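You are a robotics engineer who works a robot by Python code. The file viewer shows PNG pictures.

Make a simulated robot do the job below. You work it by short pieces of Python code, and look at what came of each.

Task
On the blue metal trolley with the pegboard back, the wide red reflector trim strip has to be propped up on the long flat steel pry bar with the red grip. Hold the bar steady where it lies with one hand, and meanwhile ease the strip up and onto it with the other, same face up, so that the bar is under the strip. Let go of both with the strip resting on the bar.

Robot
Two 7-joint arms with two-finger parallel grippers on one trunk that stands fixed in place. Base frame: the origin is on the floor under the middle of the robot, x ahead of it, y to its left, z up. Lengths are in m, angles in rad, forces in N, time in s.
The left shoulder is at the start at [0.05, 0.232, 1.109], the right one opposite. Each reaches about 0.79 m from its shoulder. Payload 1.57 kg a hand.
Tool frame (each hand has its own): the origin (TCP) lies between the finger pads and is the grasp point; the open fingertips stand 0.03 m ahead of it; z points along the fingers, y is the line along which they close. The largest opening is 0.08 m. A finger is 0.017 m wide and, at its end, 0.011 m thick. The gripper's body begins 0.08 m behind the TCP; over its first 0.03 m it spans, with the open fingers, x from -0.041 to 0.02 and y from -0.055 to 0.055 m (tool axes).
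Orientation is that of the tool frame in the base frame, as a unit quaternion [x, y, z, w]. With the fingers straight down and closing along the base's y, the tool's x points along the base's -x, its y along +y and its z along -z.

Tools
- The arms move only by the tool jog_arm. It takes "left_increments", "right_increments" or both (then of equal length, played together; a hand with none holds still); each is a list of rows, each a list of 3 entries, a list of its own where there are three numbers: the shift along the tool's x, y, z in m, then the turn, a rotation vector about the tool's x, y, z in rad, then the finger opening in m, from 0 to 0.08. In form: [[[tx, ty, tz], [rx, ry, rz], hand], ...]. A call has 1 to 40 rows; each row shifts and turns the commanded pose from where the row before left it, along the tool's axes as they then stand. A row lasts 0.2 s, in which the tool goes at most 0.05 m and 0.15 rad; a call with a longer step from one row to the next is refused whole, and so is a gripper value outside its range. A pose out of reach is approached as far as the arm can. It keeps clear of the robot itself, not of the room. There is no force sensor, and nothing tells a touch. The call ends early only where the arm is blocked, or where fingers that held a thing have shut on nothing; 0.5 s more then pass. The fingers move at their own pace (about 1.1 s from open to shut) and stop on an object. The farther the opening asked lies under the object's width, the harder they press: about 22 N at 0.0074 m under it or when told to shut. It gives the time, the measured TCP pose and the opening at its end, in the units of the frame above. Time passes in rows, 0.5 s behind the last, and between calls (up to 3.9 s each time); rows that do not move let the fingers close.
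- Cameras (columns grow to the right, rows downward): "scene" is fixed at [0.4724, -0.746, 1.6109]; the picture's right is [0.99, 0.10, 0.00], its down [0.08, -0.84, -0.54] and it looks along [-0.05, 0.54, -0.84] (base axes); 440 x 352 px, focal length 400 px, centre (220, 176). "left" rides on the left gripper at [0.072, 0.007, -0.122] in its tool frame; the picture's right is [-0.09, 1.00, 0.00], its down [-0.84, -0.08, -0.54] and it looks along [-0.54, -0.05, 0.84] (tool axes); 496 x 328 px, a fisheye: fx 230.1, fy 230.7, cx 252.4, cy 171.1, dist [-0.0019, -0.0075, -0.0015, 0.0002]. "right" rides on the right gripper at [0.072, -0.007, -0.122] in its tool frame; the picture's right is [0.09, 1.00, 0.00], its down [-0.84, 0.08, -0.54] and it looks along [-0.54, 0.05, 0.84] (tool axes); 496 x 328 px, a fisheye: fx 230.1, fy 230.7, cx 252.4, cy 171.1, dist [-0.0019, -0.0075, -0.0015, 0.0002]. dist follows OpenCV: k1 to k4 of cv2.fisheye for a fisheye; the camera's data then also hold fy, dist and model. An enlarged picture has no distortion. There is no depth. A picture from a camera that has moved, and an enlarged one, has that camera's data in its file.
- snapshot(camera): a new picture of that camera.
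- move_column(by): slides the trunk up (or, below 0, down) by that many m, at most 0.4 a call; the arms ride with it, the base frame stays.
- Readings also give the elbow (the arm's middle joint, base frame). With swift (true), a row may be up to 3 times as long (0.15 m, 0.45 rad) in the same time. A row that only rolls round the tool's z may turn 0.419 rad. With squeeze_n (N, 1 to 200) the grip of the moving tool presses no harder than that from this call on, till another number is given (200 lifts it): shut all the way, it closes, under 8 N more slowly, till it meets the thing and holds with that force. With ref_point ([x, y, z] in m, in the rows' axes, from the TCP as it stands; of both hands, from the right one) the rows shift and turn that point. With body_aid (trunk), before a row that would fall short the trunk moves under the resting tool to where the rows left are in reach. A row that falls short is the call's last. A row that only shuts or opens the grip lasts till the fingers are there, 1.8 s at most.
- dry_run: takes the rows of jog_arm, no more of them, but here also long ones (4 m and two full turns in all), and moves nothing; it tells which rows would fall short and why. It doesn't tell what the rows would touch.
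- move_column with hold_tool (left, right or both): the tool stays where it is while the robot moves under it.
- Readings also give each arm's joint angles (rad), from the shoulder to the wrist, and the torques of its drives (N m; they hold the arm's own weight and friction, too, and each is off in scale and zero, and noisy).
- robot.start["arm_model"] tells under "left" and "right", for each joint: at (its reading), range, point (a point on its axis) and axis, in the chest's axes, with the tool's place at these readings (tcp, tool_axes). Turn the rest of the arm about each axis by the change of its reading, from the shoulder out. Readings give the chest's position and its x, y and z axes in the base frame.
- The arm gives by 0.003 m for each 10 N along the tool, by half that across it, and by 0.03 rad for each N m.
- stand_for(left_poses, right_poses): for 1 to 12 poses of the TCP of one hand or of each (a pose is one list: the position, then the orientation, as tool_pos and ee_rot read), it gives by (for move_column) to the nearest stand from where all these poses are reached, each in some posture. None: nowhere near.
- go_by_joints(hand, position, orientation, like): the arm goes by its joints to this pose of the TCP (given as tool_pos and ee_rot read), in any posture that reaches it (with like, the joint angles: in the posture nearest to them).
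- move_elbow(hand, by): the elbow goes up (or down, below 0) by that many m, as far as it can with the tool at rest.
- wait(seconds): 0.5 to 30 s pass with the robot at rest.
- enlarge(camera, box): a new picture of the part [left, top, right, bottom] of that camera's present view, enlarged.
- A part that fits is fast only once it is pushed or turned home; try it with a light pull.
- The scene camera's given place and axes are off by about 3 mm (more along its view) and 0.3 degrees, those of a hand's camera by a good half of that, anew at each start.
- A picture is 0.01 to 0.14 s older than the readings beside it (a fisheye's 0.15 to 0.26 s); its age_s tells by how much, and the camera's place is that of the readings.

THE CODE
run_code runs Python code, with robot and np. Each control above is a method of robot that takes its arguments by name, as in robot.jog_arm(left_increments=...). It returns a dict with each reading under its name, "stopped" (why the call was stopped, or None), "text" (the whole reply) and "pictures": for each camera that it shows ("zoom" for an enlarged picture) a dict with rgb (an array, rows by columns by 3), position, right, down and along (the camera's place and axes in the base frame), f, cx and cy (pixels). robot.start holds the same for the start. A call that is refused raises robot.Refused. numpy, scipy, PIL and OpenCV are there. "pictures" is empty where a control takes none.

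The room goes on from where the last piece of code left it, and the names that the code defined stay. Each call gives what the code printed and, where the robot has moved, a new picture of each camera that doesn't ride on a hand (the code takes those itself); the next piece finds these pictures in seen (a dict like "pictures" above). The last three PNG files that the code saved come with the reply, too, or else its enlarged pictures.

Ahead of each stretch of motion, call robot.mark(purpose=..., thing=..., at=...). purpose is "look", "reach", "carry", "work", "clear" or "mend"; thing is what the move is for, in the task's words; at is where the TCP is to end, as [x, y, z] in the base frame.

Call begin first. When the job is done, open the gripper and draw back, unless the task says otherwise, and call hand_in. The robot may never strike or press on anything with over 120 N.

Request:
begin()

```text
The code runs in /workdir/runs/start0.
time_s: 0.0
left_tool_pos: [0.4774, -0.004, 1.0615]
left_ee_rot: [-0.002, 1.0, -0.001, -0.001]
left_grip_width: 0.0798
left_joint angles: [1.798, 0.047, -1.328, 1.098, 1.665, -1.897, 1.096]
left_joint torques: [12.52, 1.34, 3.21, -0.24, 0.18, -0.22, 0.05]
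left_elbow: [0.3358, 0.227, 1.1824]
right_tool_pos: [0.2541, -0.3228, 1.098]
right_ee_rot: [0.0, 1.0, 0.0, 0.0]
right_grip_width: 0.0799
right_joint angles: [0.211, 1.976, 0.403, 2.201, -0.866, 1.787, -2.391]
right_joint torques: [3.15, 6.58, 2.97, -3.4, 0.02, 0.0, 0.01]
right_elbow: [0.0411, -0.499, 1.2317]
trunk travel left (down, up): [-0.277, 0.166]
chest position: [0.0001, -0.0011, 1.1092]
chest axes: [[1.0, 0.0, 0.0], [0.0, 1.0, 0.0], [0.0, 0.0, 1.0]]
at 0 s; pictures: scene
```

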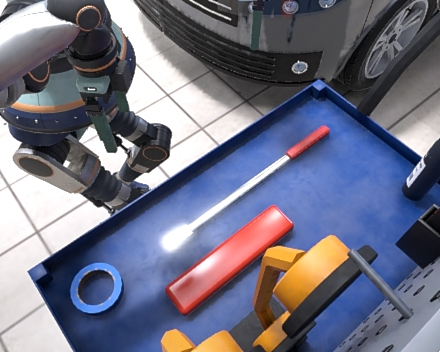

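```python
from PIL import Image
import cv2
print({k:v for k,v in robot.start.items() if k not in('pictures',)})
S={}
for c in ['scene','left','right']:
    r=robot.snapshot(camera=c)
    p=r['pictures'][c]; S[c]=p
    print(c,{k:v for k,v in p.items() if k!='rgb'})
    im=Image.fromarray(p['rgb']); im.resize((im.width*2,im.height*2),Image.LANCZOS).save(c+'.png')
```

```text
{'stopped': None, 'text': 'time_s: 0.0\nleft_tool_pos: [0.4774, -0.004, 1.0615]\nleft_ee_rot: [-0.002, 1.0, -0.001, -0.001]\nleft_grip_width: 0.0798\nleft_joint angles: [1.798, 0.047, -1.328, 1.098, 1.665, -1.897, 1.096]\nleft_joint torques: [12.52, 1.34, 3.21, -0.24, 0.18, -0.22, 0.05]\nleft_elbow: [0.3358, 0.227, 1.1824]\nright_tool_pos: [0.2541, -0.3228, 1.098]\nright_ee_rot: [0.0, 1.0, 0.0, 0.0]\nright_grip_width: 0.0799\nright_joint angles: [0.211, 1.976, 0.403, 2.201, -0.866, 1.787, -2.391]\nright_joint torques: [3.15, 6.58, 2.97, -3.4, 0.02, 0.0, 0.01]\nright_elbow: [0.0411, -0.499, 1.2317]\ntrunk travel left (down, up): [-0.277, 0.166]\nchest position: [0.0001, -0.0011, 1.1092]\nchest axes: [[1.0, 0.0, 0.0], [0.0, 1.0, 0.0], [0.0, 0.0, 1.0]]', 'time_s': 0.0, 'left_tool_pos': [0.4774, -0.004, 1.0615], 'left_ee_rot': [-0.002, 1.0, -0.001, -0.001], 'left_grip_width': 0.0798, 'left_joint angles': [1.798, 0.047, -1.328, 1.098, 1.665, -1.897, 1.096], 'left_joint torques': [12.52, 1.34, 3.21, -0.24, 0.18, -0.22, 0.05], 'left_elbow': [0.3358, 0.227, 1.1824], 'right_tool_pos': [0.2541, -0.3228, 1.098], 'right_ee_rot': [0.0, 1.0, 0.0, 0.0], 'right_grip_width': 0.0799, 'right_joint angles': [0.211, 1.976, 0.403, 2.201, -0.866, 1.787, -2.391], 'right_joint torques': [3.15, 6.58, 2.97, -3.4, 0.02, 0.0, 0.01], 'right_elbow': [0.0411, -0.499, 1.2317], 'trunk travel left (down, up)': [-0.277, 0.166], 'chest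 position': [0.0001, -0.0011, 1.1092], 'chest axes': [[1.0, 0.0, 0.0], [0.0, 1.0, 0.0], [0.0, 0.0, 1.0]], 'arm_model': {'left': {'at': [1.79751, 0.0466, -1.32732, 1.09781, 1.66487, -1.89735, 1.09607], 'range': [[-1.15192, 2.96706], [-0.40143, 2.56563], [-2.56563, 2.56563], [0.03491, 2.51327], [-2.86234, 2.86234], [-2.00713, 2.00713], [-3.00197, 3.00197]], 'point': [[0.05, 0.1677, 0.0], [0.05, 0.2321, 0.0], [0.136, 0.2362, 0.0198], [0.3365, 0.2264, 0.071], [0.3935, 0.1593, 0.102], [0.4777, -0.0039, 0.1641], [0.4776, -0.0039, 0.1091]], 'axis': [[0.0, -1.0, 0.0], [-0.2247, 0.0, 0.9744], [-0.9734, -0.0465, -0.2245], [0.229, -0.2407, -0.9432], [-0.4344, 0.8418, -0.3203], [-0.8888, -0.4583, 0.0008], [0.001, -0.0001, 1.0]], 'slides': [False, False, False, False, False, False, False], 'tcp': [0.4775, -0.0039, -0.0459], 'tool_axes': [[-1.0, -0.0014, 0.001], [-0.0014, 1.0, 0.0001], [-0.001, 0.0001, -1.0]]}, 'right': {'at': [0.21101, 1.97519, 0.40387, 2.20086, -0.86656, 1.78687, -2.39075], 'range': [[-1.15192, 2.96706], [-0.40143, 2.56563], [-2.56563, 2.56563], [0.03491, 2.51327], [-2.86234, 2.86234], [-2.00713, 2.00713], [-3.00197, 3.00197]], 'point': [[0.05, -0.1677, 0.0], [0.05, -0.2321, 0.0], [0.0427, -0.3133, 0.034], [0.0422, -0.4997, 0.1242], [0.1157, -0.452, 0.1564], [0.254, -0.3228, 0.198], [0.254, -0.3228, 0.143]], 'axis': [[0.0, -1.0, 0.0], [-0.9778, 0.0, -0.2095], [-0.0824, -0.9193, 0.3848], [-0.5614, 0.3618, 0.7443], [0.7139, 0.6666, 0.2144], [-0.6824, 0.731, -0.0001], [0.0001, -0.0001, -1.0]], 'slides': [False, False, False, False, False, False, False], 'tcp': [0.2541, -0.3228, -0.012], 'tool_axes': [[-1.0, -0.0003, -0.0001], [-0.0003, 1.0, -0.0001], [0.0001, -0.0001, -1.0]]}}}
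scene {'position': array([ 0.4724, -0.746 ,  1.6109]), 'right': array([0.9949, 0.1006, 0.    ]), 'down': array([ 0.0848, -0.8386, -0.538 ]), 'along': array([-0.0541,  0.5353, -0.8429]), 'f': 400.3, 'cx': 220.0, 'cy': 176.0, 'age_s': 0.051}
left {'position': array([0.4067, 0.0034, 1.1832]), 'right': array([9.030e-02, 9.959e-01, 7.000e-04]), 'down': array([ 0.8368, -0.0763,  0.5421]), 'along': array([ 0.5399, -0.0484, -0.8403]), 'f': 230.1, 'cx': 252.4, 'cy': 171.1, 'fy': 230.7, 'dist': array([-0.0019, -0.0075, -0.0015,  0.0002]), 'model': 'fisheye', 'age_s': 0.164}
right {'position': array([ 0.1808, -0.3285,  1.2187]), 'right': array([-0.0927,  0.9957, -0.001 ]), 'down': array([0.8374, 0.0785, 0.5409]), 'along': array([ 0.5387,  0.0493, -0.8411]), 'f': 230.1, 'cx': 252.4, 'cy': 171.1, 'fy': 230.7, 'dist': array([-0.0019, -0.0075, -0.0015,  0.0002]), 'model': 'fisheye', 'age_s': 0.187}
at 0 s; pictures: scene.png, left.png, right.png
```

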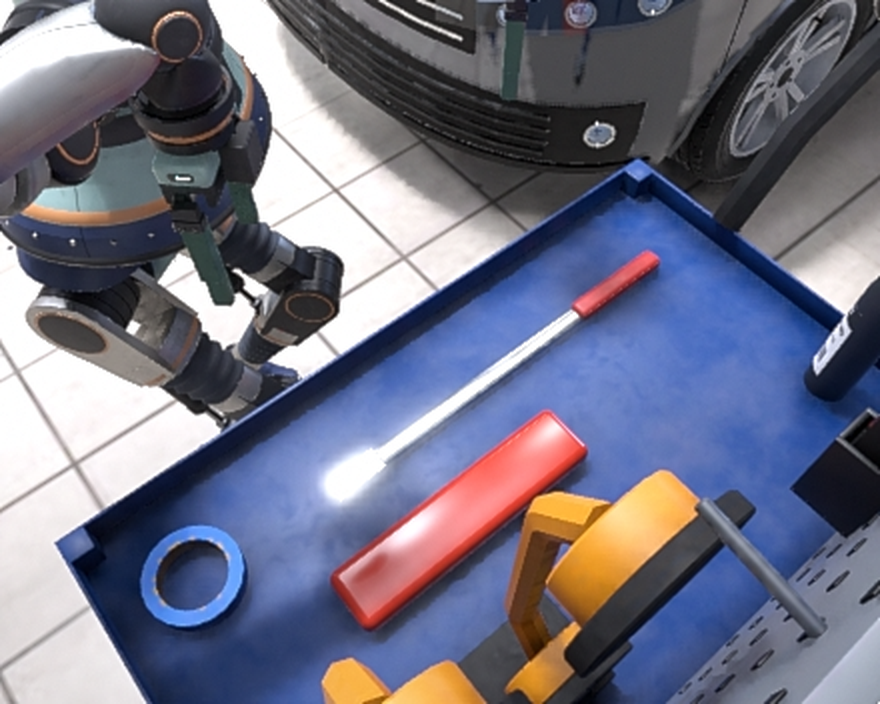

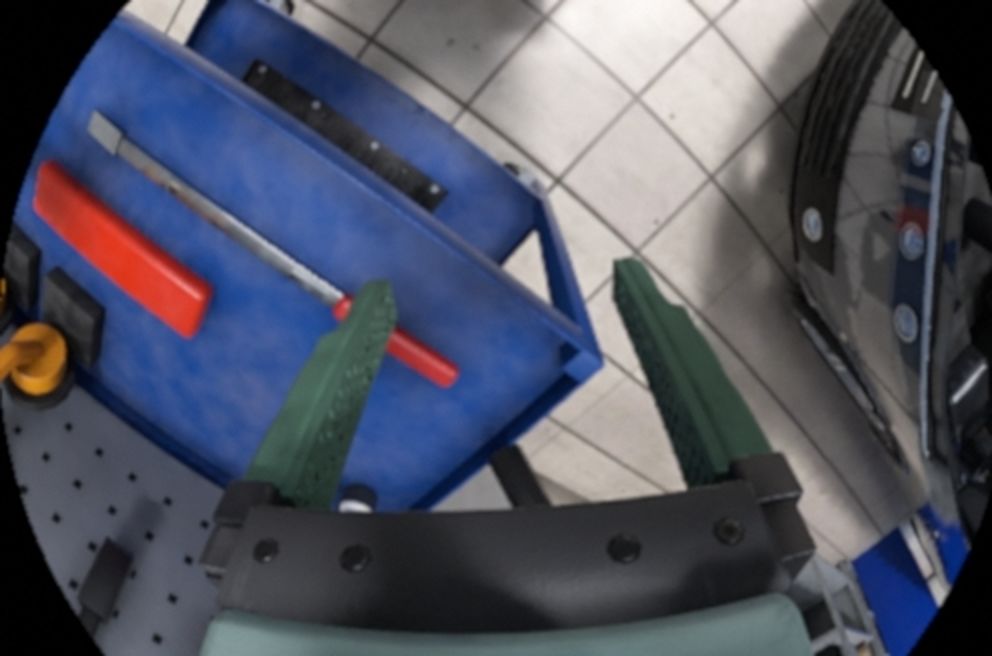

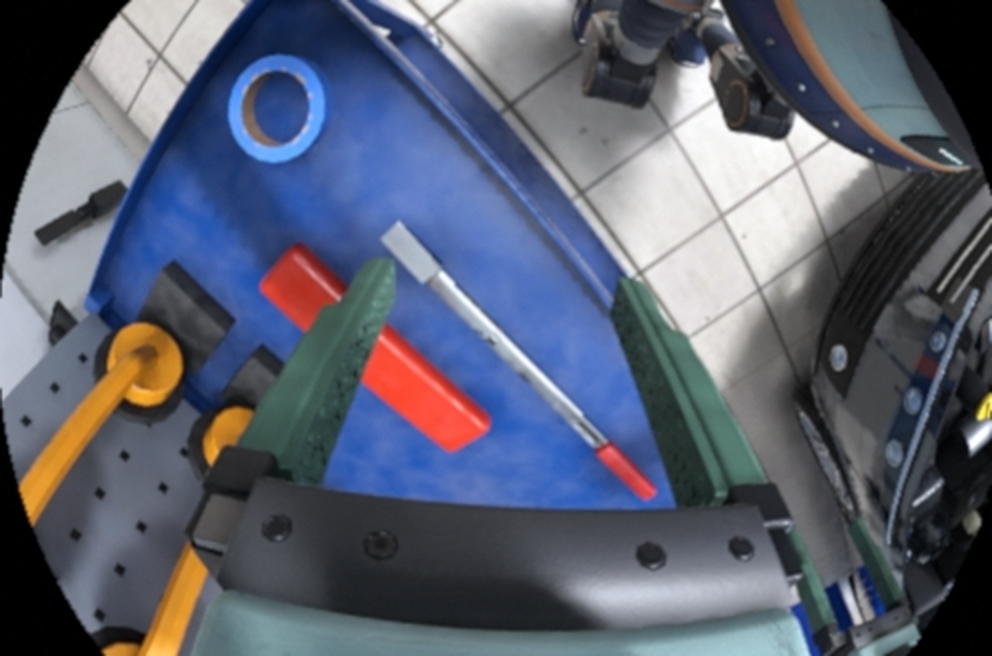

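```python
Z={}
def zoom(cam,box,name):
    r=robot.enlarge(camera=cam,box=box)
    p=r['pictures']['zoom']; Z[name]=p
    print(name,p['rgb'].shape,{k:v for k,v in p.items() if k!='rgb'})
    Image.fromarray(p['rgb']).save(name+'.png')
    return p
zoom('scene',[150,190,310,330],'s1')
zoom('scene',[250,100,350,190],'s2')
zoom('scene',[140,200,230,280],'s3')
```

```text
s1 (352, 440, 3) {'position': array([ 0.4724, -0.746 ,  1.6109]), 'right': array([0.9949, 0.1006, 0.    ]), 'down': array([ 0.0848, -0.8386, -0.538 ]), 'along': array([-0.0541,  0.5353, -0.8429]), 'f': 1006.5, 'cx': 194.9, 'cy': -35.2, 'age_s': 0.051}
s2 (352, 440, 3) {'position': array([ 0.4724, -0.746 ,  1.6109]), 'right': array([0.9949, 0.1006, 0.    ]), 'down': array([ 0.0848, -0.8386, -0.538 ]), 'along': array([-0.0541,  0.5353, -0.8429]), 'f': 1565.6, 'cx': -92.9, 'cy': 297.2, 'age_s': 0.051}
s3 (352, 440, 3) {'position': array([ 0.4724, -0.746 ,  1.6109]), 'right': array([0.9949, 0.1006, 0.    ]), 'down': array([ 0.0848, -0.8386, -0.538 ]), 'along': array([-0.0541,  0.5353, -0.8429]), 'f': 1761.3, 'cx': 374.0, 'cy': -105.6, 'age_s': 0.051}
at 0 s; pictures: s1.png, s2.png, s3.png
```

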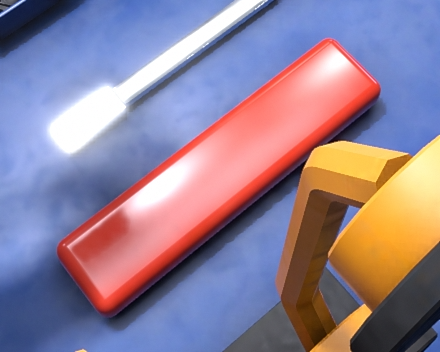

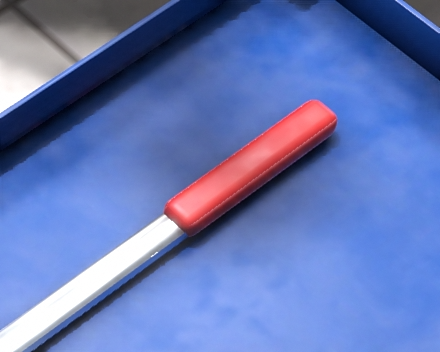

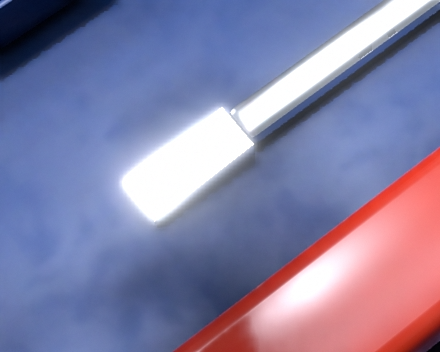

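```python
def zoom(cam,box,name,scale=2):
    r=robot.enlarge(camera=cam,box=box)
    p=r['pictures']['zoom']; Z[name]=p
    print(name,p['rgb'].shape,{k:v for k,v in p.items() if k!='rgb'})
    im=Image.fromarray(p['rgb']); im.resize((im.width*scale,im.height*scale),Image.BICUBIC).save(name+'.png')
    return p
zoom('left',[10,45,130,180],'l1')
zoom('left',[140,125,240,205],'l2')
zoom('right',[120,100,340,260],'r1')
```

```text
l1 (496, 496, 3) {'position': array([0.4067, 0.0034, 1.1832]), 'right': array([9.030e-02, 9.959e-01, 7.000e-04]), 'down': array([ 0.8368, -0.0763,  0.5421]), 'along': array([ 0.5399, -0.0484, -0.8403]), 'f': 224.3, 'cx': 480.8, 'cy': 480.8, 'age_s': 0.164}
l2 (496, 496, 3) {'position': array([0.4067, 0.0034, 1.1832]), 'right': array([9.030e-02, 9.959e-01, 7.000e-04]), 'down': array([ 0.8368, -0.0763,  0.5421]), 'along': array([ 0.5399, -0.0484, -0.8403]), 'f': 1020.6, 'cx': 551.2, 'cy': 278.2, 'age_s': 0.164}
r1 (496, 496, 3) {'position': array([ 0.1808, -0.3285,  1.2187]), 'right': array([-0.0927,  0.9957, -0.001 ]), 'down': array([0.8374, 0.0785, 0.5409]), 'along': array([ 0.5387,  0.0493, -0.8411]), 'f': 444.4, 'cx': 307.5, 'cy': 225.3, 'age_s': 0.187}
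at 0 s; pictures: l1.png, l2.png, r1.png
```

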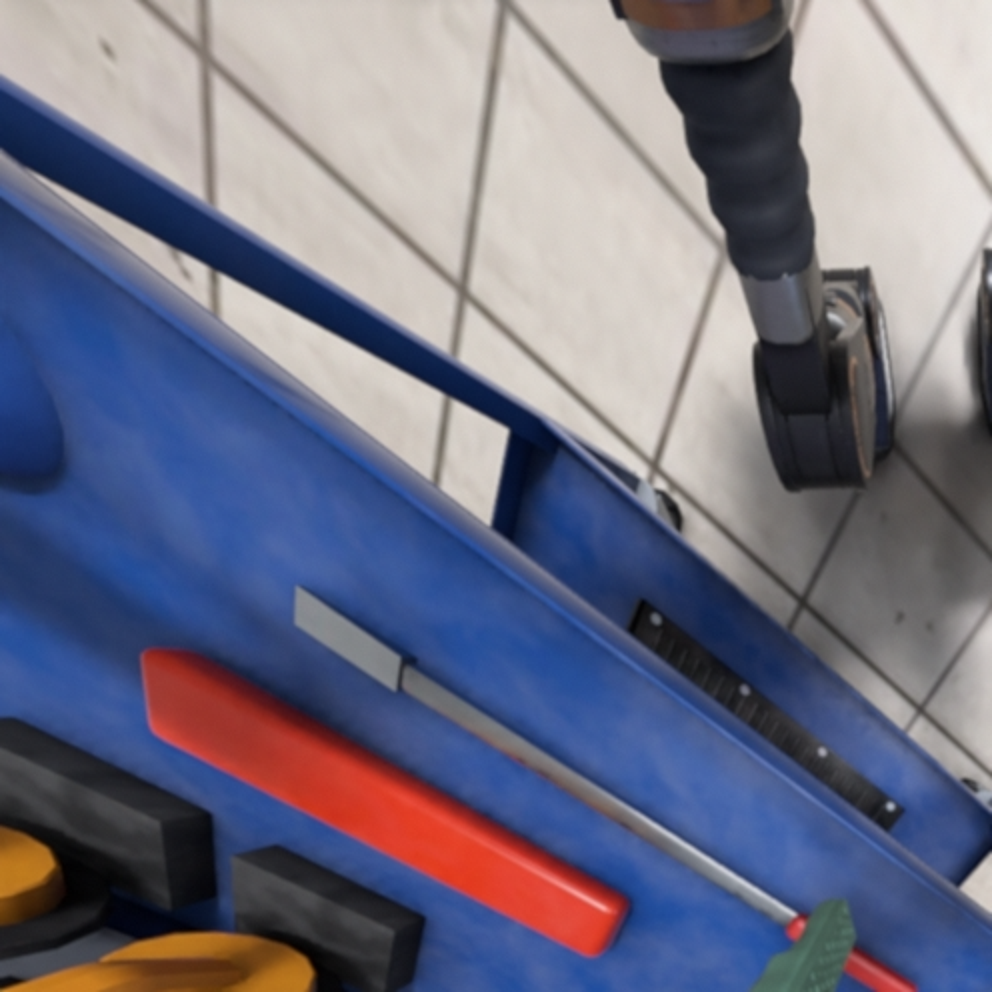

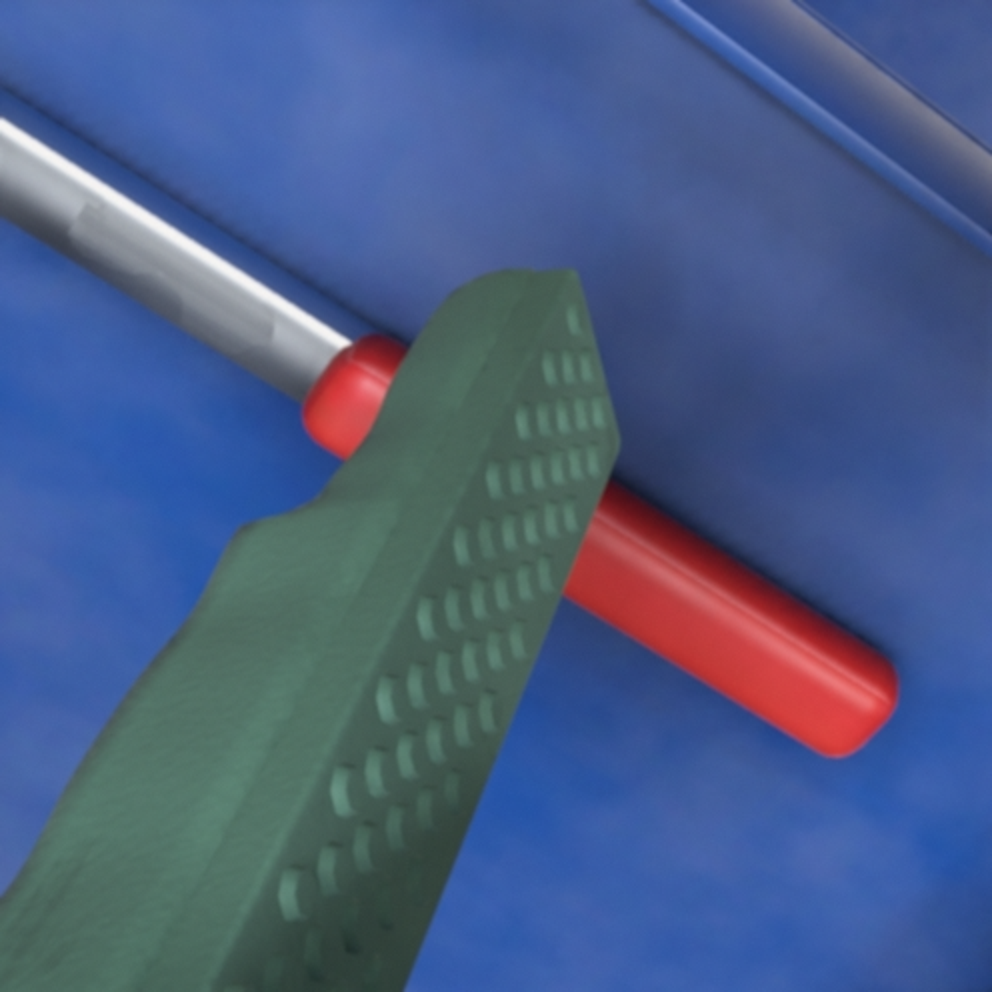

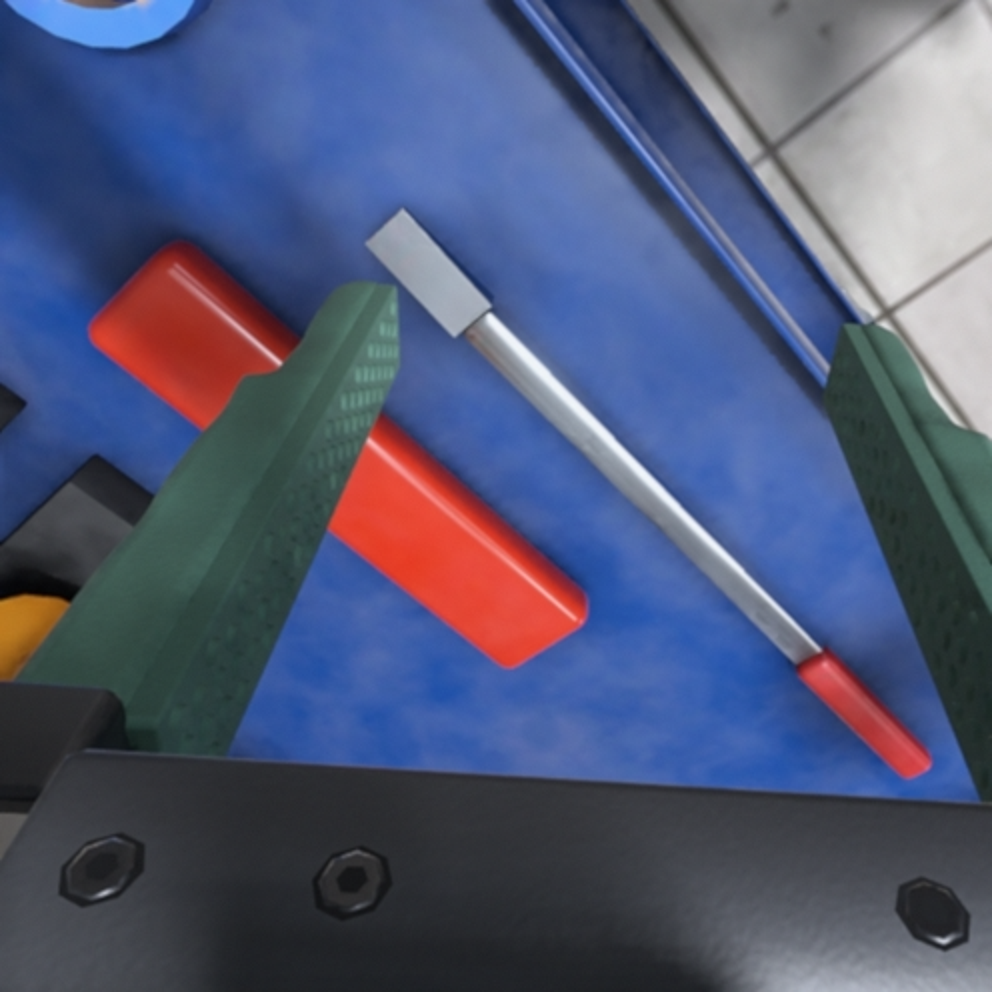

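```python
def ray(p,u,v):
    if p.get('model')=='fisheye':
        K=np.array([[p['f'],0,p['cx']],[0,p['fy'],p['cy']],[0,0,1]])
        x,y=cv2.fisheye.undistortPoints(np.array([[[u,v]]],float),K,np.array(p['dist']))[0,0]
    else:
        x=(u-p['cx'])/p['f']; y=(v-p['cy'])/p['f']
    d=x*p['right']+y*p['down']+p['along']
    return np.array(p['position']),d/np.linalg.norm(d)
def tri(*obs):
    A=np.zeros((3,3));b=np.zeros(3);R=[]
    for p,u,v in obs:
        o,d=ray(p,u,v);M=np.eye(3)-np.outer(d,d);A+=M;b+=M@o;R.append((o,M))
    X=np.linalg.solve(A,b)
    return X.round(4),[round(float(np.linalg.norm(M@(X-o))),4) for o,M in R]
def onz(p,u,v,z):
    o,d=ray(p,u,v);return o+d*(z-o[2])/d[2]
def proj(p,X):
    d=np.array(X)-p['position'];x,y,z=d@p['right'],d@p['down'],d@p['along']
    if p.get('model')=='fisheye':
        r=np.hypot(x,y);th=np.arctan2(r,z);k=p['dist'];td=th*(1+k[0]*th**2+k[1]*th**4+k[2]*th**6+k[3]*th**8)
        return np.array([p['cx']+p['f']*td*x/r,p['cy']+p['fy']*td*y/r])
    return np.array([p['cx']+p['f']*x/z,p['cy']+p['f']*y/z])
h=lambda n,u,v:(Z[n],u/2,v/2)
o=lambda n,u,v:(Z[n],u,v)
print('A',tri(h('r1',403,208),h('l1',297,586),o('s3',121,183)))
print('B',tri(h('r1',365,244),h('l1',294,624),o('s3',157,224)))
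print('C',tri(h('r1',493,306),h('l1',403,657),o('s3',223,107)))
print('D',tri(h('r1',455,338),h('l1',397,692),o('s3',254,144)))
print('gend',tri(h('r1',918,768),h('l2',865,718),o('s2',326,112)))
print('gstart',tri(h('r1',812,664),h('l2',335,385),o('s2',178,217)))
print('strip c1',tri(h('r1',178,262),h('l1',160,655),o('s1',63,246)))
print('strip c2',tri(h('r1',92,332),h('l1',150,730),o('s1',107,303)))
print('strip c3',tri(h('r1',580,618),h('l1',620,905),o('s1',331,42)))
print('strip c4',tri(h('r1',510,665),h('l1',593,953),o('s1',376,85)))
zoom('right',[120,110,190,175],'r2')
zoom('right',[200,180,260,235],'r3')
zoom('left',[70,125,120,178],'l3')
```

```text
A (array([ 0.3184, -0.4162,  0.8106]), [0.0011, 0.0036, 0.0033])
B (array([ 0.3377, -0.435 ,  0.8104]), [0.0014, 0.0023, 0.0018])
C (array([ 0.3614, -0.3727,  0.8151]), [0.0007, 0.0024, 0.0023])
D (array([ 0.3799, -0.3913,  0.8161]), [0.0009, 0.0027, 0.0026])
gend (array([ 0.6774, -0.0734,  0.8198]), [0.0015, 0.0009, 0.0009])
gstart (array([ 0.5838, -0.1672,  0.82  ]), [0.0005, 0.0013, 0.0014])
strip c1 (array([ 0.3478, -0.5178,  0.8265]), [0.0016, 0.0023, 0.0025])
strip c2 (array([ 0.3871, -0.5606,  0.8326]), [0.0023, 0.0025, 0.0007])
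strip c3 (array([ 0.5516, -0.3141,  0.8238]), [0.0026, 0.0019, 0.0018])
strip c4 (array([ 0.5908, -0.3553,  0.8306]), [0.0004, 0.0021, 0.0023])
r2 (496, 496, 3) {'position': array([ 0.1808, -0.3285,  1.2187]), 'right': array([-0.0927,  0.9957, -0.001 ]), 'down': array([0.8374, 0.0785, 0.5409]), 'along': array([ 0.5387,  0.0493, -0.8411]), 'f': 1269.0, 'cx': 849.2, 'cy': 431.1, 'age_s': 0.187}
r3 (496, 496, 3) {'position': array([ 0.1808, -0.3285,  1.2187]), 'right': array([-0.0927,  0.9957, -0.001 ]), 'down': array([0.8374, 0.0785, 0.5409]), 'along': array([ 0.5387,  0.0493, -0.8411]), 'f': 1822.9, 'cx': 433.8, 'cy': -51.1, 'age_s': 0.187}
l3 (496, 496, 3) {'position': array([0.4067, 0.0034, 1.1832]), 'right': array([9.030e-02, 9.959e-01, 7.000e-04]), 'down': array([ 0.8368, -0.0763,  0.5421]), 'along': array([ 0.5399, -0.0484, -0.8403]), 'f': 1263.4, 'cx': 1317.4, 'cy': 389.5, 'age_s': 0.164}
at 0 s; pictures: r2.png, r3.png, l3.png
```

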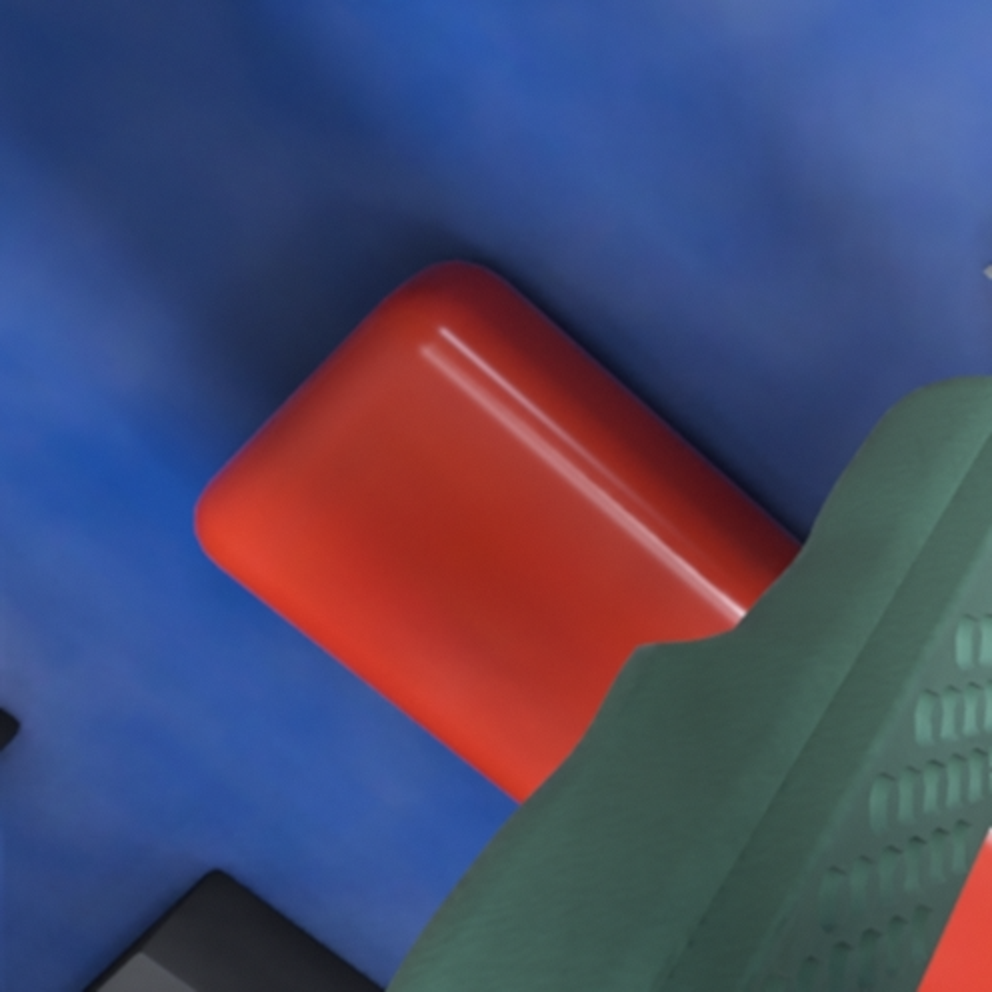

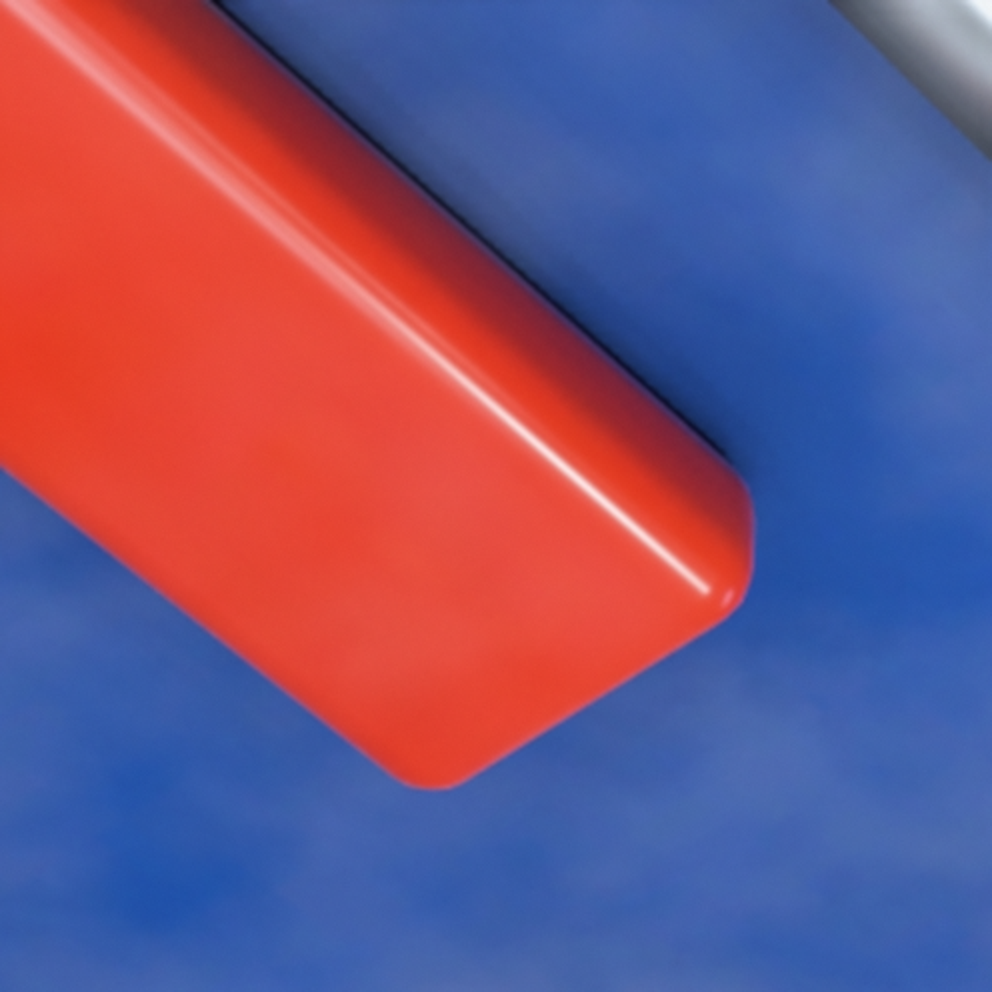

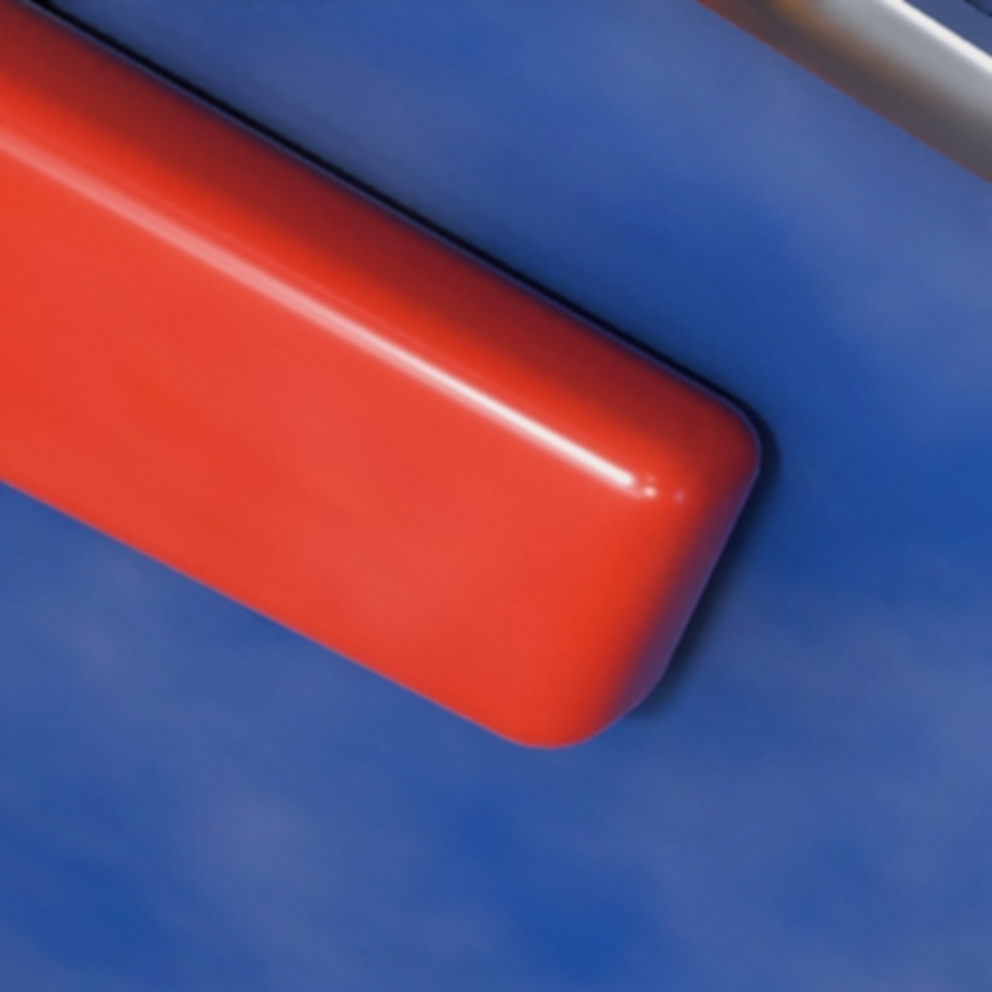

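```python
for c in ['left','right']:
    im=Image.fromarray(S[c]['rgb']).crop((0,90,170,328)); im.resize((im.width*4,im.height*4),Image.BICUBIC).save(c+'_c.png')
zoom('scene',[140,120,440,352],'s4')
```

```text
s4 (352, 440, 3) {'position': array([ 0.4724, -0.746 ,  1.6109]), 'right': array([0.9949, 0.1006, 0.    ]), 'down': array([ 0.0848, -0.8386, -0.538 ]), 'along': array([-0.0541,  0.5353, -0.8429]), 'f': 587.1, 'cx': 117.3, 'cy': 93.9, 'age_s': 0.051}
at 0 s; pictures: left_c.png, right_c.png, s4.png
```

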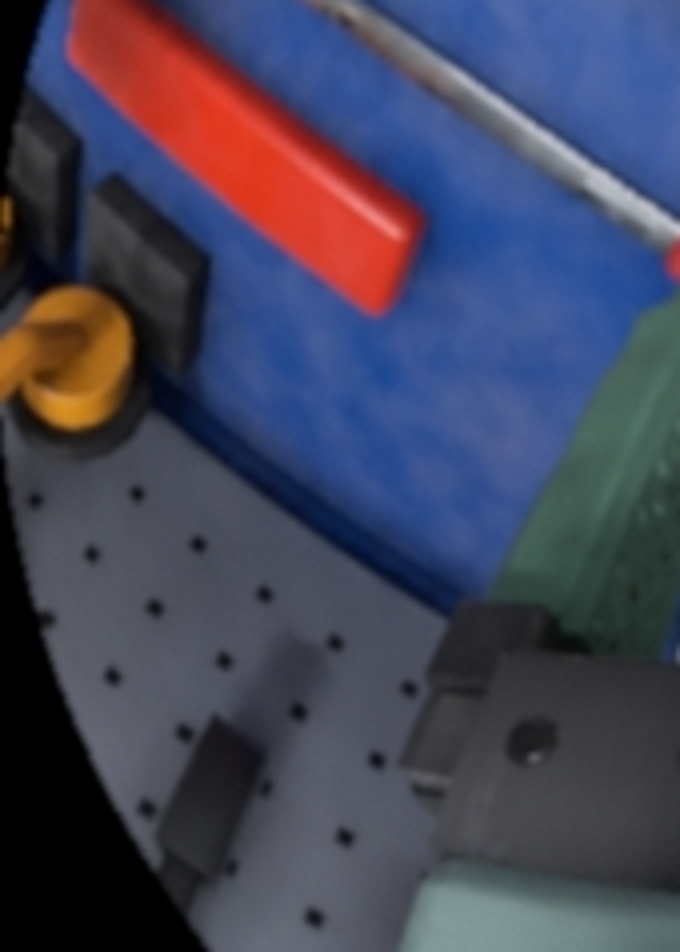

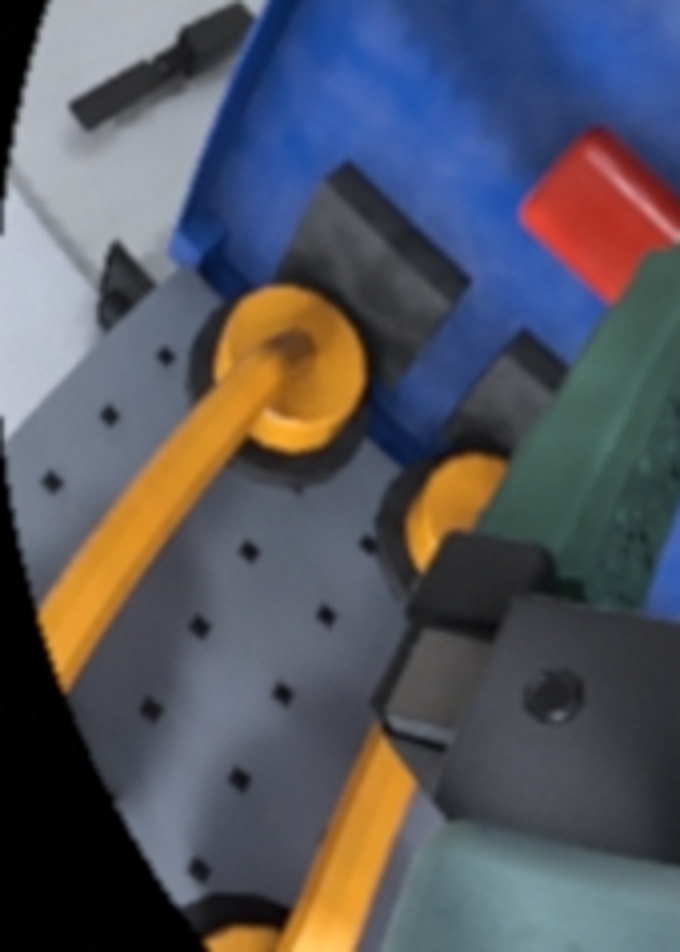

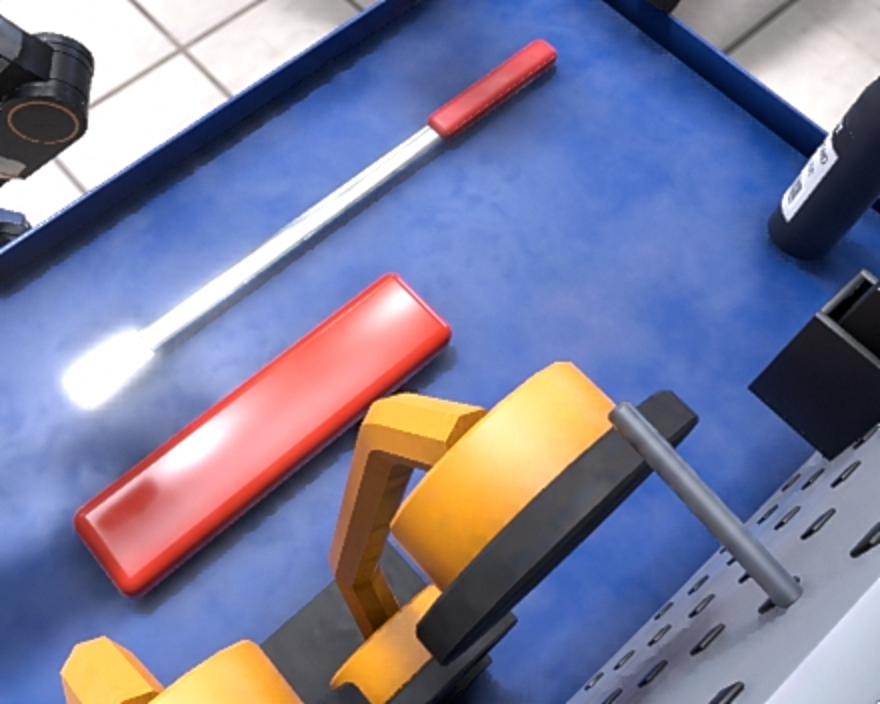

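```python
U=np.array([1,1,0])/2**.5; W=np.array([1,-1,0])/2**.5
def vert(*obs):
    A=np.zeros((2,2));b=np.zeros(2)
    for p,u,v in obs:
        o_,d=ray(p,u,v);d=d[:2]/np.linalg.norm(d[:2]);M=np.eye(2)-np.outer(d,d);A+=M;b+=M@o_[:2]
    X=np.linalg.solve(A,b);zs=[]
    for p,u,v in obs:
        o_,d=ray(p,u,v);zs.append(o_[2]+d[2]*np.linalg.norm(X-o_[:2])/np.linalg.norm(d[:2]))
    return X.round(3),'u',round(X@U[:2],3),'w',round(X@W[:2],3),np.round(zs,3)
print('handle2',vert(h('s4',362,425),h('s4',332,560),(S['right'],355/4,90+850/4)))
print('handle1',vert(h('s4',65,670),(S['right'],110/4,90+560/4)))
print('bottle',onz(Z['s4'],400,120,0.807))
print('front lip',tri((S['scene'],320,81),(S['left'],300,181)))
from scipy.optimize import least_squares
def redmask(rgb):
    a=rgb.astype(float);return a[...,0]-a[...,2]
def contour(name,seed,excl=None):
    p=Z[name];m=(cv2.GaussianBlur(redmask(p['rgb']),(0,0),.6)>0).astype(np.uint8)
    cs,_=cv2.findContours(m,cv2.RETR_EXTERNAL,cv2.CHAIN_APPROX_NONE)
    out=[]
    for c in cs:
        if any(cv2.pointPolygonTest(c,s,False)>0 for s in seed): out.append(c[:,0])
    c=np.vstack(out);a=p['rgb'].astype(int)
    blue=((a[...,2]-a[...,0]>15)&(a[...,2]-a[...,1]>8)).astype(np.uint8)
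    bad=(((a[...,1]-a[...,2]>0)&(a[...,1]-a[...,0]>8))|((a[...,1]-a[...,2]>35))).astype(np.uint8)
    blue=cv2.dilate(blue,np.ones((9,9)));bad=cv2.dilate(bad,np.ones((13,13)))
    k=(blue[c[:,1],c[:,0]]>0)&(bad[c[:,1],c[:,0]]==0)&(c.min(1)>3)&(c[:,0]<m.shape[1]-4)&(c[:,1]<m.shape[0]-4)
    c=c[k]
    if excl: c=c[~excl(c)]
    return c[::3].astype(float)
def sd_rays(P,O,D):
    cx,cy,cz,yaw,L,Wd,H,r=P[:8]
    R=np.array([[np.cos(yaw),np.sin(yaw),0],[-np.sin(yaw),np.cos(yaw),0],[0,0,1]])
    o_=(O-[cx,cy,cz])@R.T;d=D@R.T;hb=np.array([L,Wd,H])/2-r
    def f(t):
        q=np.abs(o_+d*t[:,None])-hb
        return np.linalg.norm(np.maximum(q,0),axis=1)+np.minimum(q.max(1),0)-r
    a=np.zeros(len(O));b=a+1.5
    for i in range(45):
        m1=a+(b-a)*.382;m2=a+(b-a)*.618;k=f(m1)<f(m2);b=np.where(k,m2,b);a=np.where(k,a,m1)
    return f((a+b)/2)
def fit(obs,P0,groups):
    O=[];D=[];G=[]
    for (n,c),g in zip(obs,groups):
        for u,v in c:
            o_,d=ray(Z[n],u,v);O.append(o_);D.append(d);G.append(g)
    O=np.array(O);D=np.array(D);G=np.array(G);ng=G.max()+1
    k=np.abs(sd_rays(np.array(P0),O,D))<0.012;O,D,G=O[k],D[k],G[k]
    def res(P):
        off=P[8:].reshape(ng,3);sg=np.array([0.005]+[0.002]*(ng-1))[:,None]
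        return np.r_[sd_rays(P,O+off[G],D)/0.0006,(off/sg).ravel()]
    s=least_squares(res,np.r_[P0,np.zeros(3*ng)],loss='soft_l1',diff_step=None,x_scale=0.001,jac='3-point')
    print(s.x[:8].round(4),s.x[8:].round(4),np.std(s.fun),len(O));return s.x
so=[('s1',contour('s1',[(300,100)])),('r2',contour('r2',[(200,250)])),('r3',contour('r3',[(150,250)])),('l3',contour('l3',[(200,250)])),('l1',contour('l1',[(200,420)]))]
Ps=fit(so,[.469,-.437,.82,.785,.295,.062,.025,.007],[0,1,1,2,2])
zoom('right',[290,210,340,256],'r4')
go=[('s2',contour('s2',[(250,165)])),('r4',contour('r4',[tuple(map(float,proj(Z['r4'],[.63,-.12,.82])))])),('l2',contour('l2',[(380,330),(170,205)]))]
Pg=fit(go,[.63,-.12,.817,.785,.135,.025,.018,.005],[0,1,2])
zoom('right',[185,105,245,165],'r5')
zoom('left',[40,52,85,97],'l4')
```

```text
handle2 (array([ 0.51 , -0.554]), 'u', np.float64(-0.031), 'w', np.float64(0.752), array([1.125, 0.911, 1.12 ]))
handle1 (array([ 0.459, -0.732]), 'u', np.float64(-0.193), 'w', np.float64(0.842), array([1.525, 1.053]))
bottle [ 0.87001417 -0.23920416  0.807     ]
front lip (array([0.6587, 0.0704, 0.8403]), [0.0018, 0.0018])
[ 0.4679 -0.4377  0.8236  0.7858  0.2964  0.0683  0.0293  0.0097] [ 0.0015  0.0036 -0.0036  0.0022 -0.0006 -0.0009 -0.0032  0.0001  0.0017] 0.5305994229796532 1004
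r4 (496, 496, 3) {'position': array([ 0.1808, -0.3285,  1.2187]), 'right': array([-0.0927,  0.9957, -0.001 ]), 'down': array([0.8374, 0.0785, 0.5409]), 'along': array([ 0.5387,  0.0493, -0.8411]), 'f': 1850.3, 'cx': -296.2, 'cy': -288.2, 'age_s': 0.187}
[ 0.6263 -0.121   0.8237  0.7863  0.1389  0.0265  0.0197  0.0102] [-0.0014  0.0068 -0.0019  0.0002  0.0008  0.0032  0.     -0.002  -0.002 ] 1.546423683047291 466
r5 (496, 496, 3) {'position': array([ 0.1808, -0.3285,  1.2187]), 'right': array([-0.0927,  0.9957, -0.001 ]), 'down': array([0.8374, 0.0785, 0.5409]), 'along': array([ 0.5387,  0.0493, -0.8411]), 'f': 1781.3, 'cx': 553.4, 'cy': 542.0, 'age_s': 0.187}
l4 (496, 496, 3) {'position': array([0.4067, 0.0034, 1.1832]), 'right': array([9.030e-02, 9.959e-01, 7.000e-04]), 'down': array([ 0.8368, -0.0763,  0.5421]), 'along': array([ 0.5399, -0.0484, -0.8403]), 'f': 746.2, 'cx': 1197.4, 'cy': 737.6, 'age_s': 0.164}
at 0 s; pictures: r4.png, r5.png, l4.png
```

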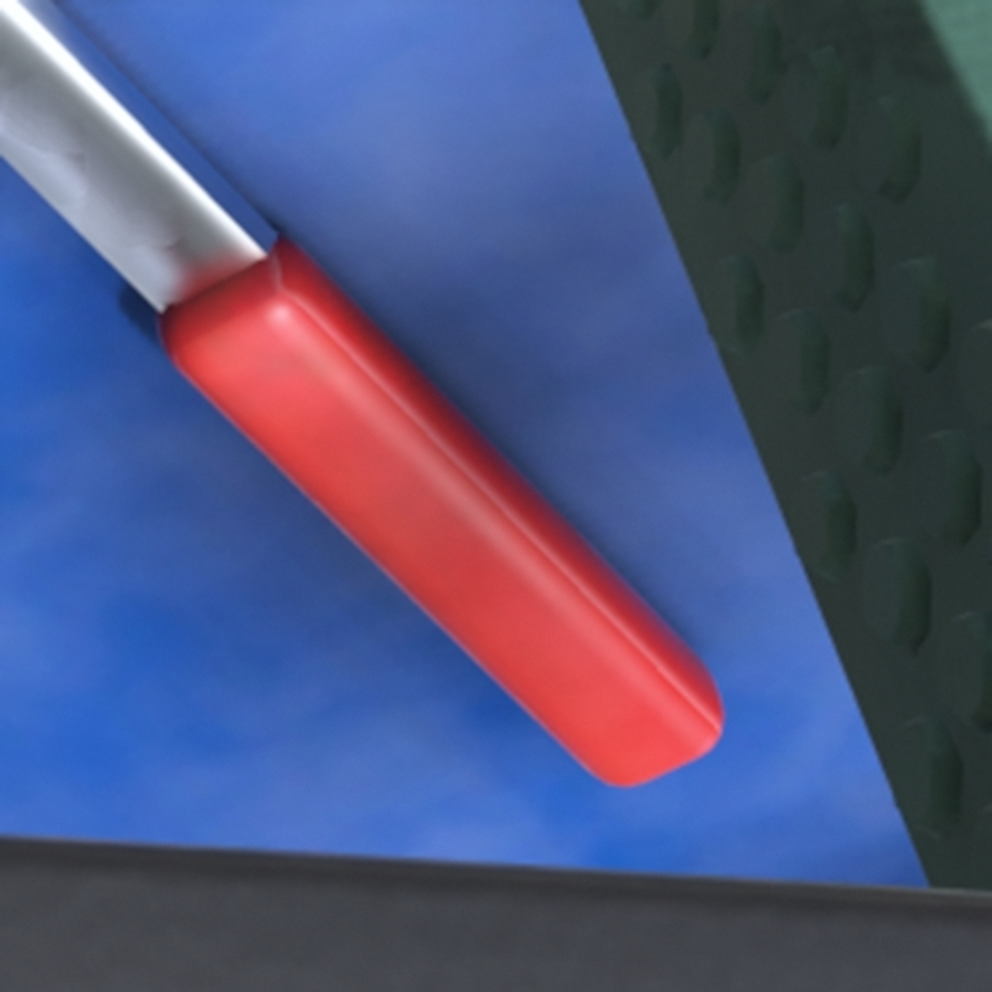

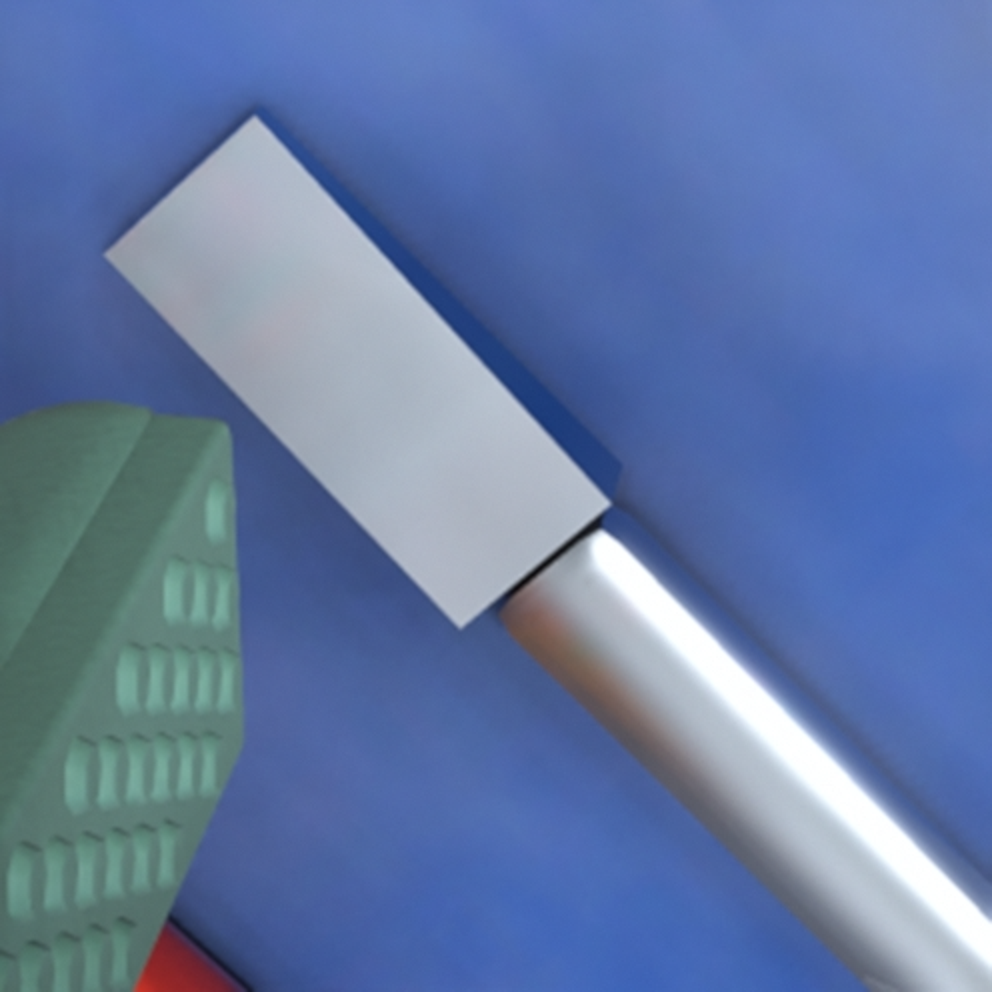

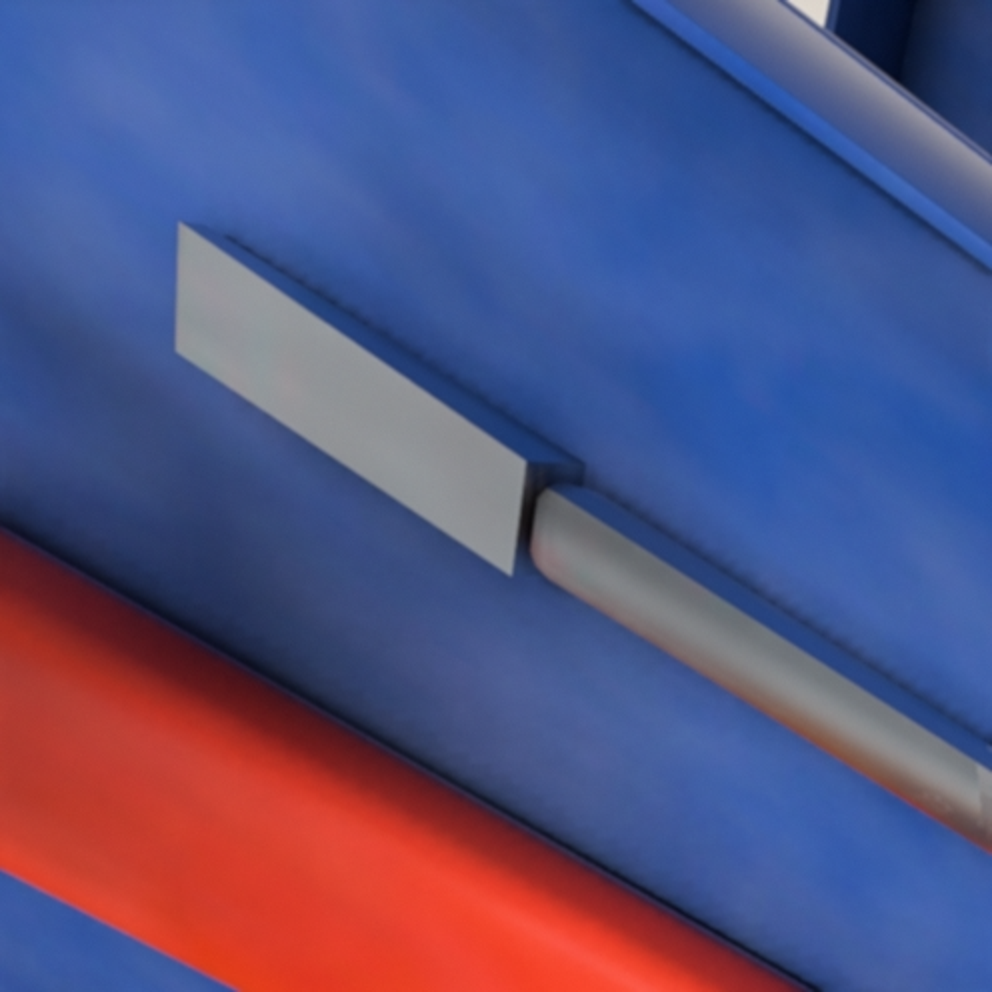

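```python
from scipy.spatial.transform import Rotation as Rot, Slerp
Zv=np.array([0,0,1.])
X,e=tri((S['left'],70/4,90+335/4),h('s4',385,630));print('handle foot',X,e,X@U,X@W)
def Rtool(roll=0,pitch=0):
    R0=Rot.from_matrix(np.c_[-U,-W,-Zv])
    # roll>0: fingers point toward +W ; pitch>0: fingers point toward +U
    return R0*Rot.from_rotvec([roll,0,0])*Rot.from_rotvec([0,-pitch,0])
print(Rtool(.4).as_matrix().round(2))
for u_ in [0.25,0.315,0.35]:
  for deg in [18,20,22,24,26,28,32]:
    R=Rtool(np.radians(deg),np.radians(0));tip=U*u_+W*0.530+Zv*0.819
    p=tip-0.03*R.as_matrix()[:,2]
    r=robot.stand_for(left_poses=[list(p)+list(R.as_quat())])
    print(u_,deg,r['text'][:150].replace('\n',' '))
R=Rtool();r=robot.stand_for(right_poses=[[.468,-.4377,.842]+list(R.as_quat()),list(U*.09+W*.531+Zv*.855)+list(R.as_quat())]);print(r['text'])
```

```text
handle foot [ 0.5448 -0.5874  0.8979] [0.0006, 0.0006] -0.030122748878546955 0.800586297659409
[[-0.71 -0.65  0.28]
 [-0.71  0.65 -0.28]
 [-0.   -0.39 -0.92]]
0.25 18 by: None
0.25 20 by: None
0.25 22 by: None
0.25 24 by: None
0.25 26 by: None
0.25 28 by: -0.1
0.25 32 by: -0.1
0.315 18 by: None
0.315 20 by: None
0.315 22 by: None
0.315 24 by: None
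0.315 26 by: None
0.315 28 by: None
0.315 32 by: -0.1
0.35 18 by: None
0.35 20 by: None
0.35 22 by: None
0.35 24 by: None
0.35 26 by: None
0.35 28 by: None
0.35 32 by: None
by: 0.0
at 0 s; pictures: scene
```

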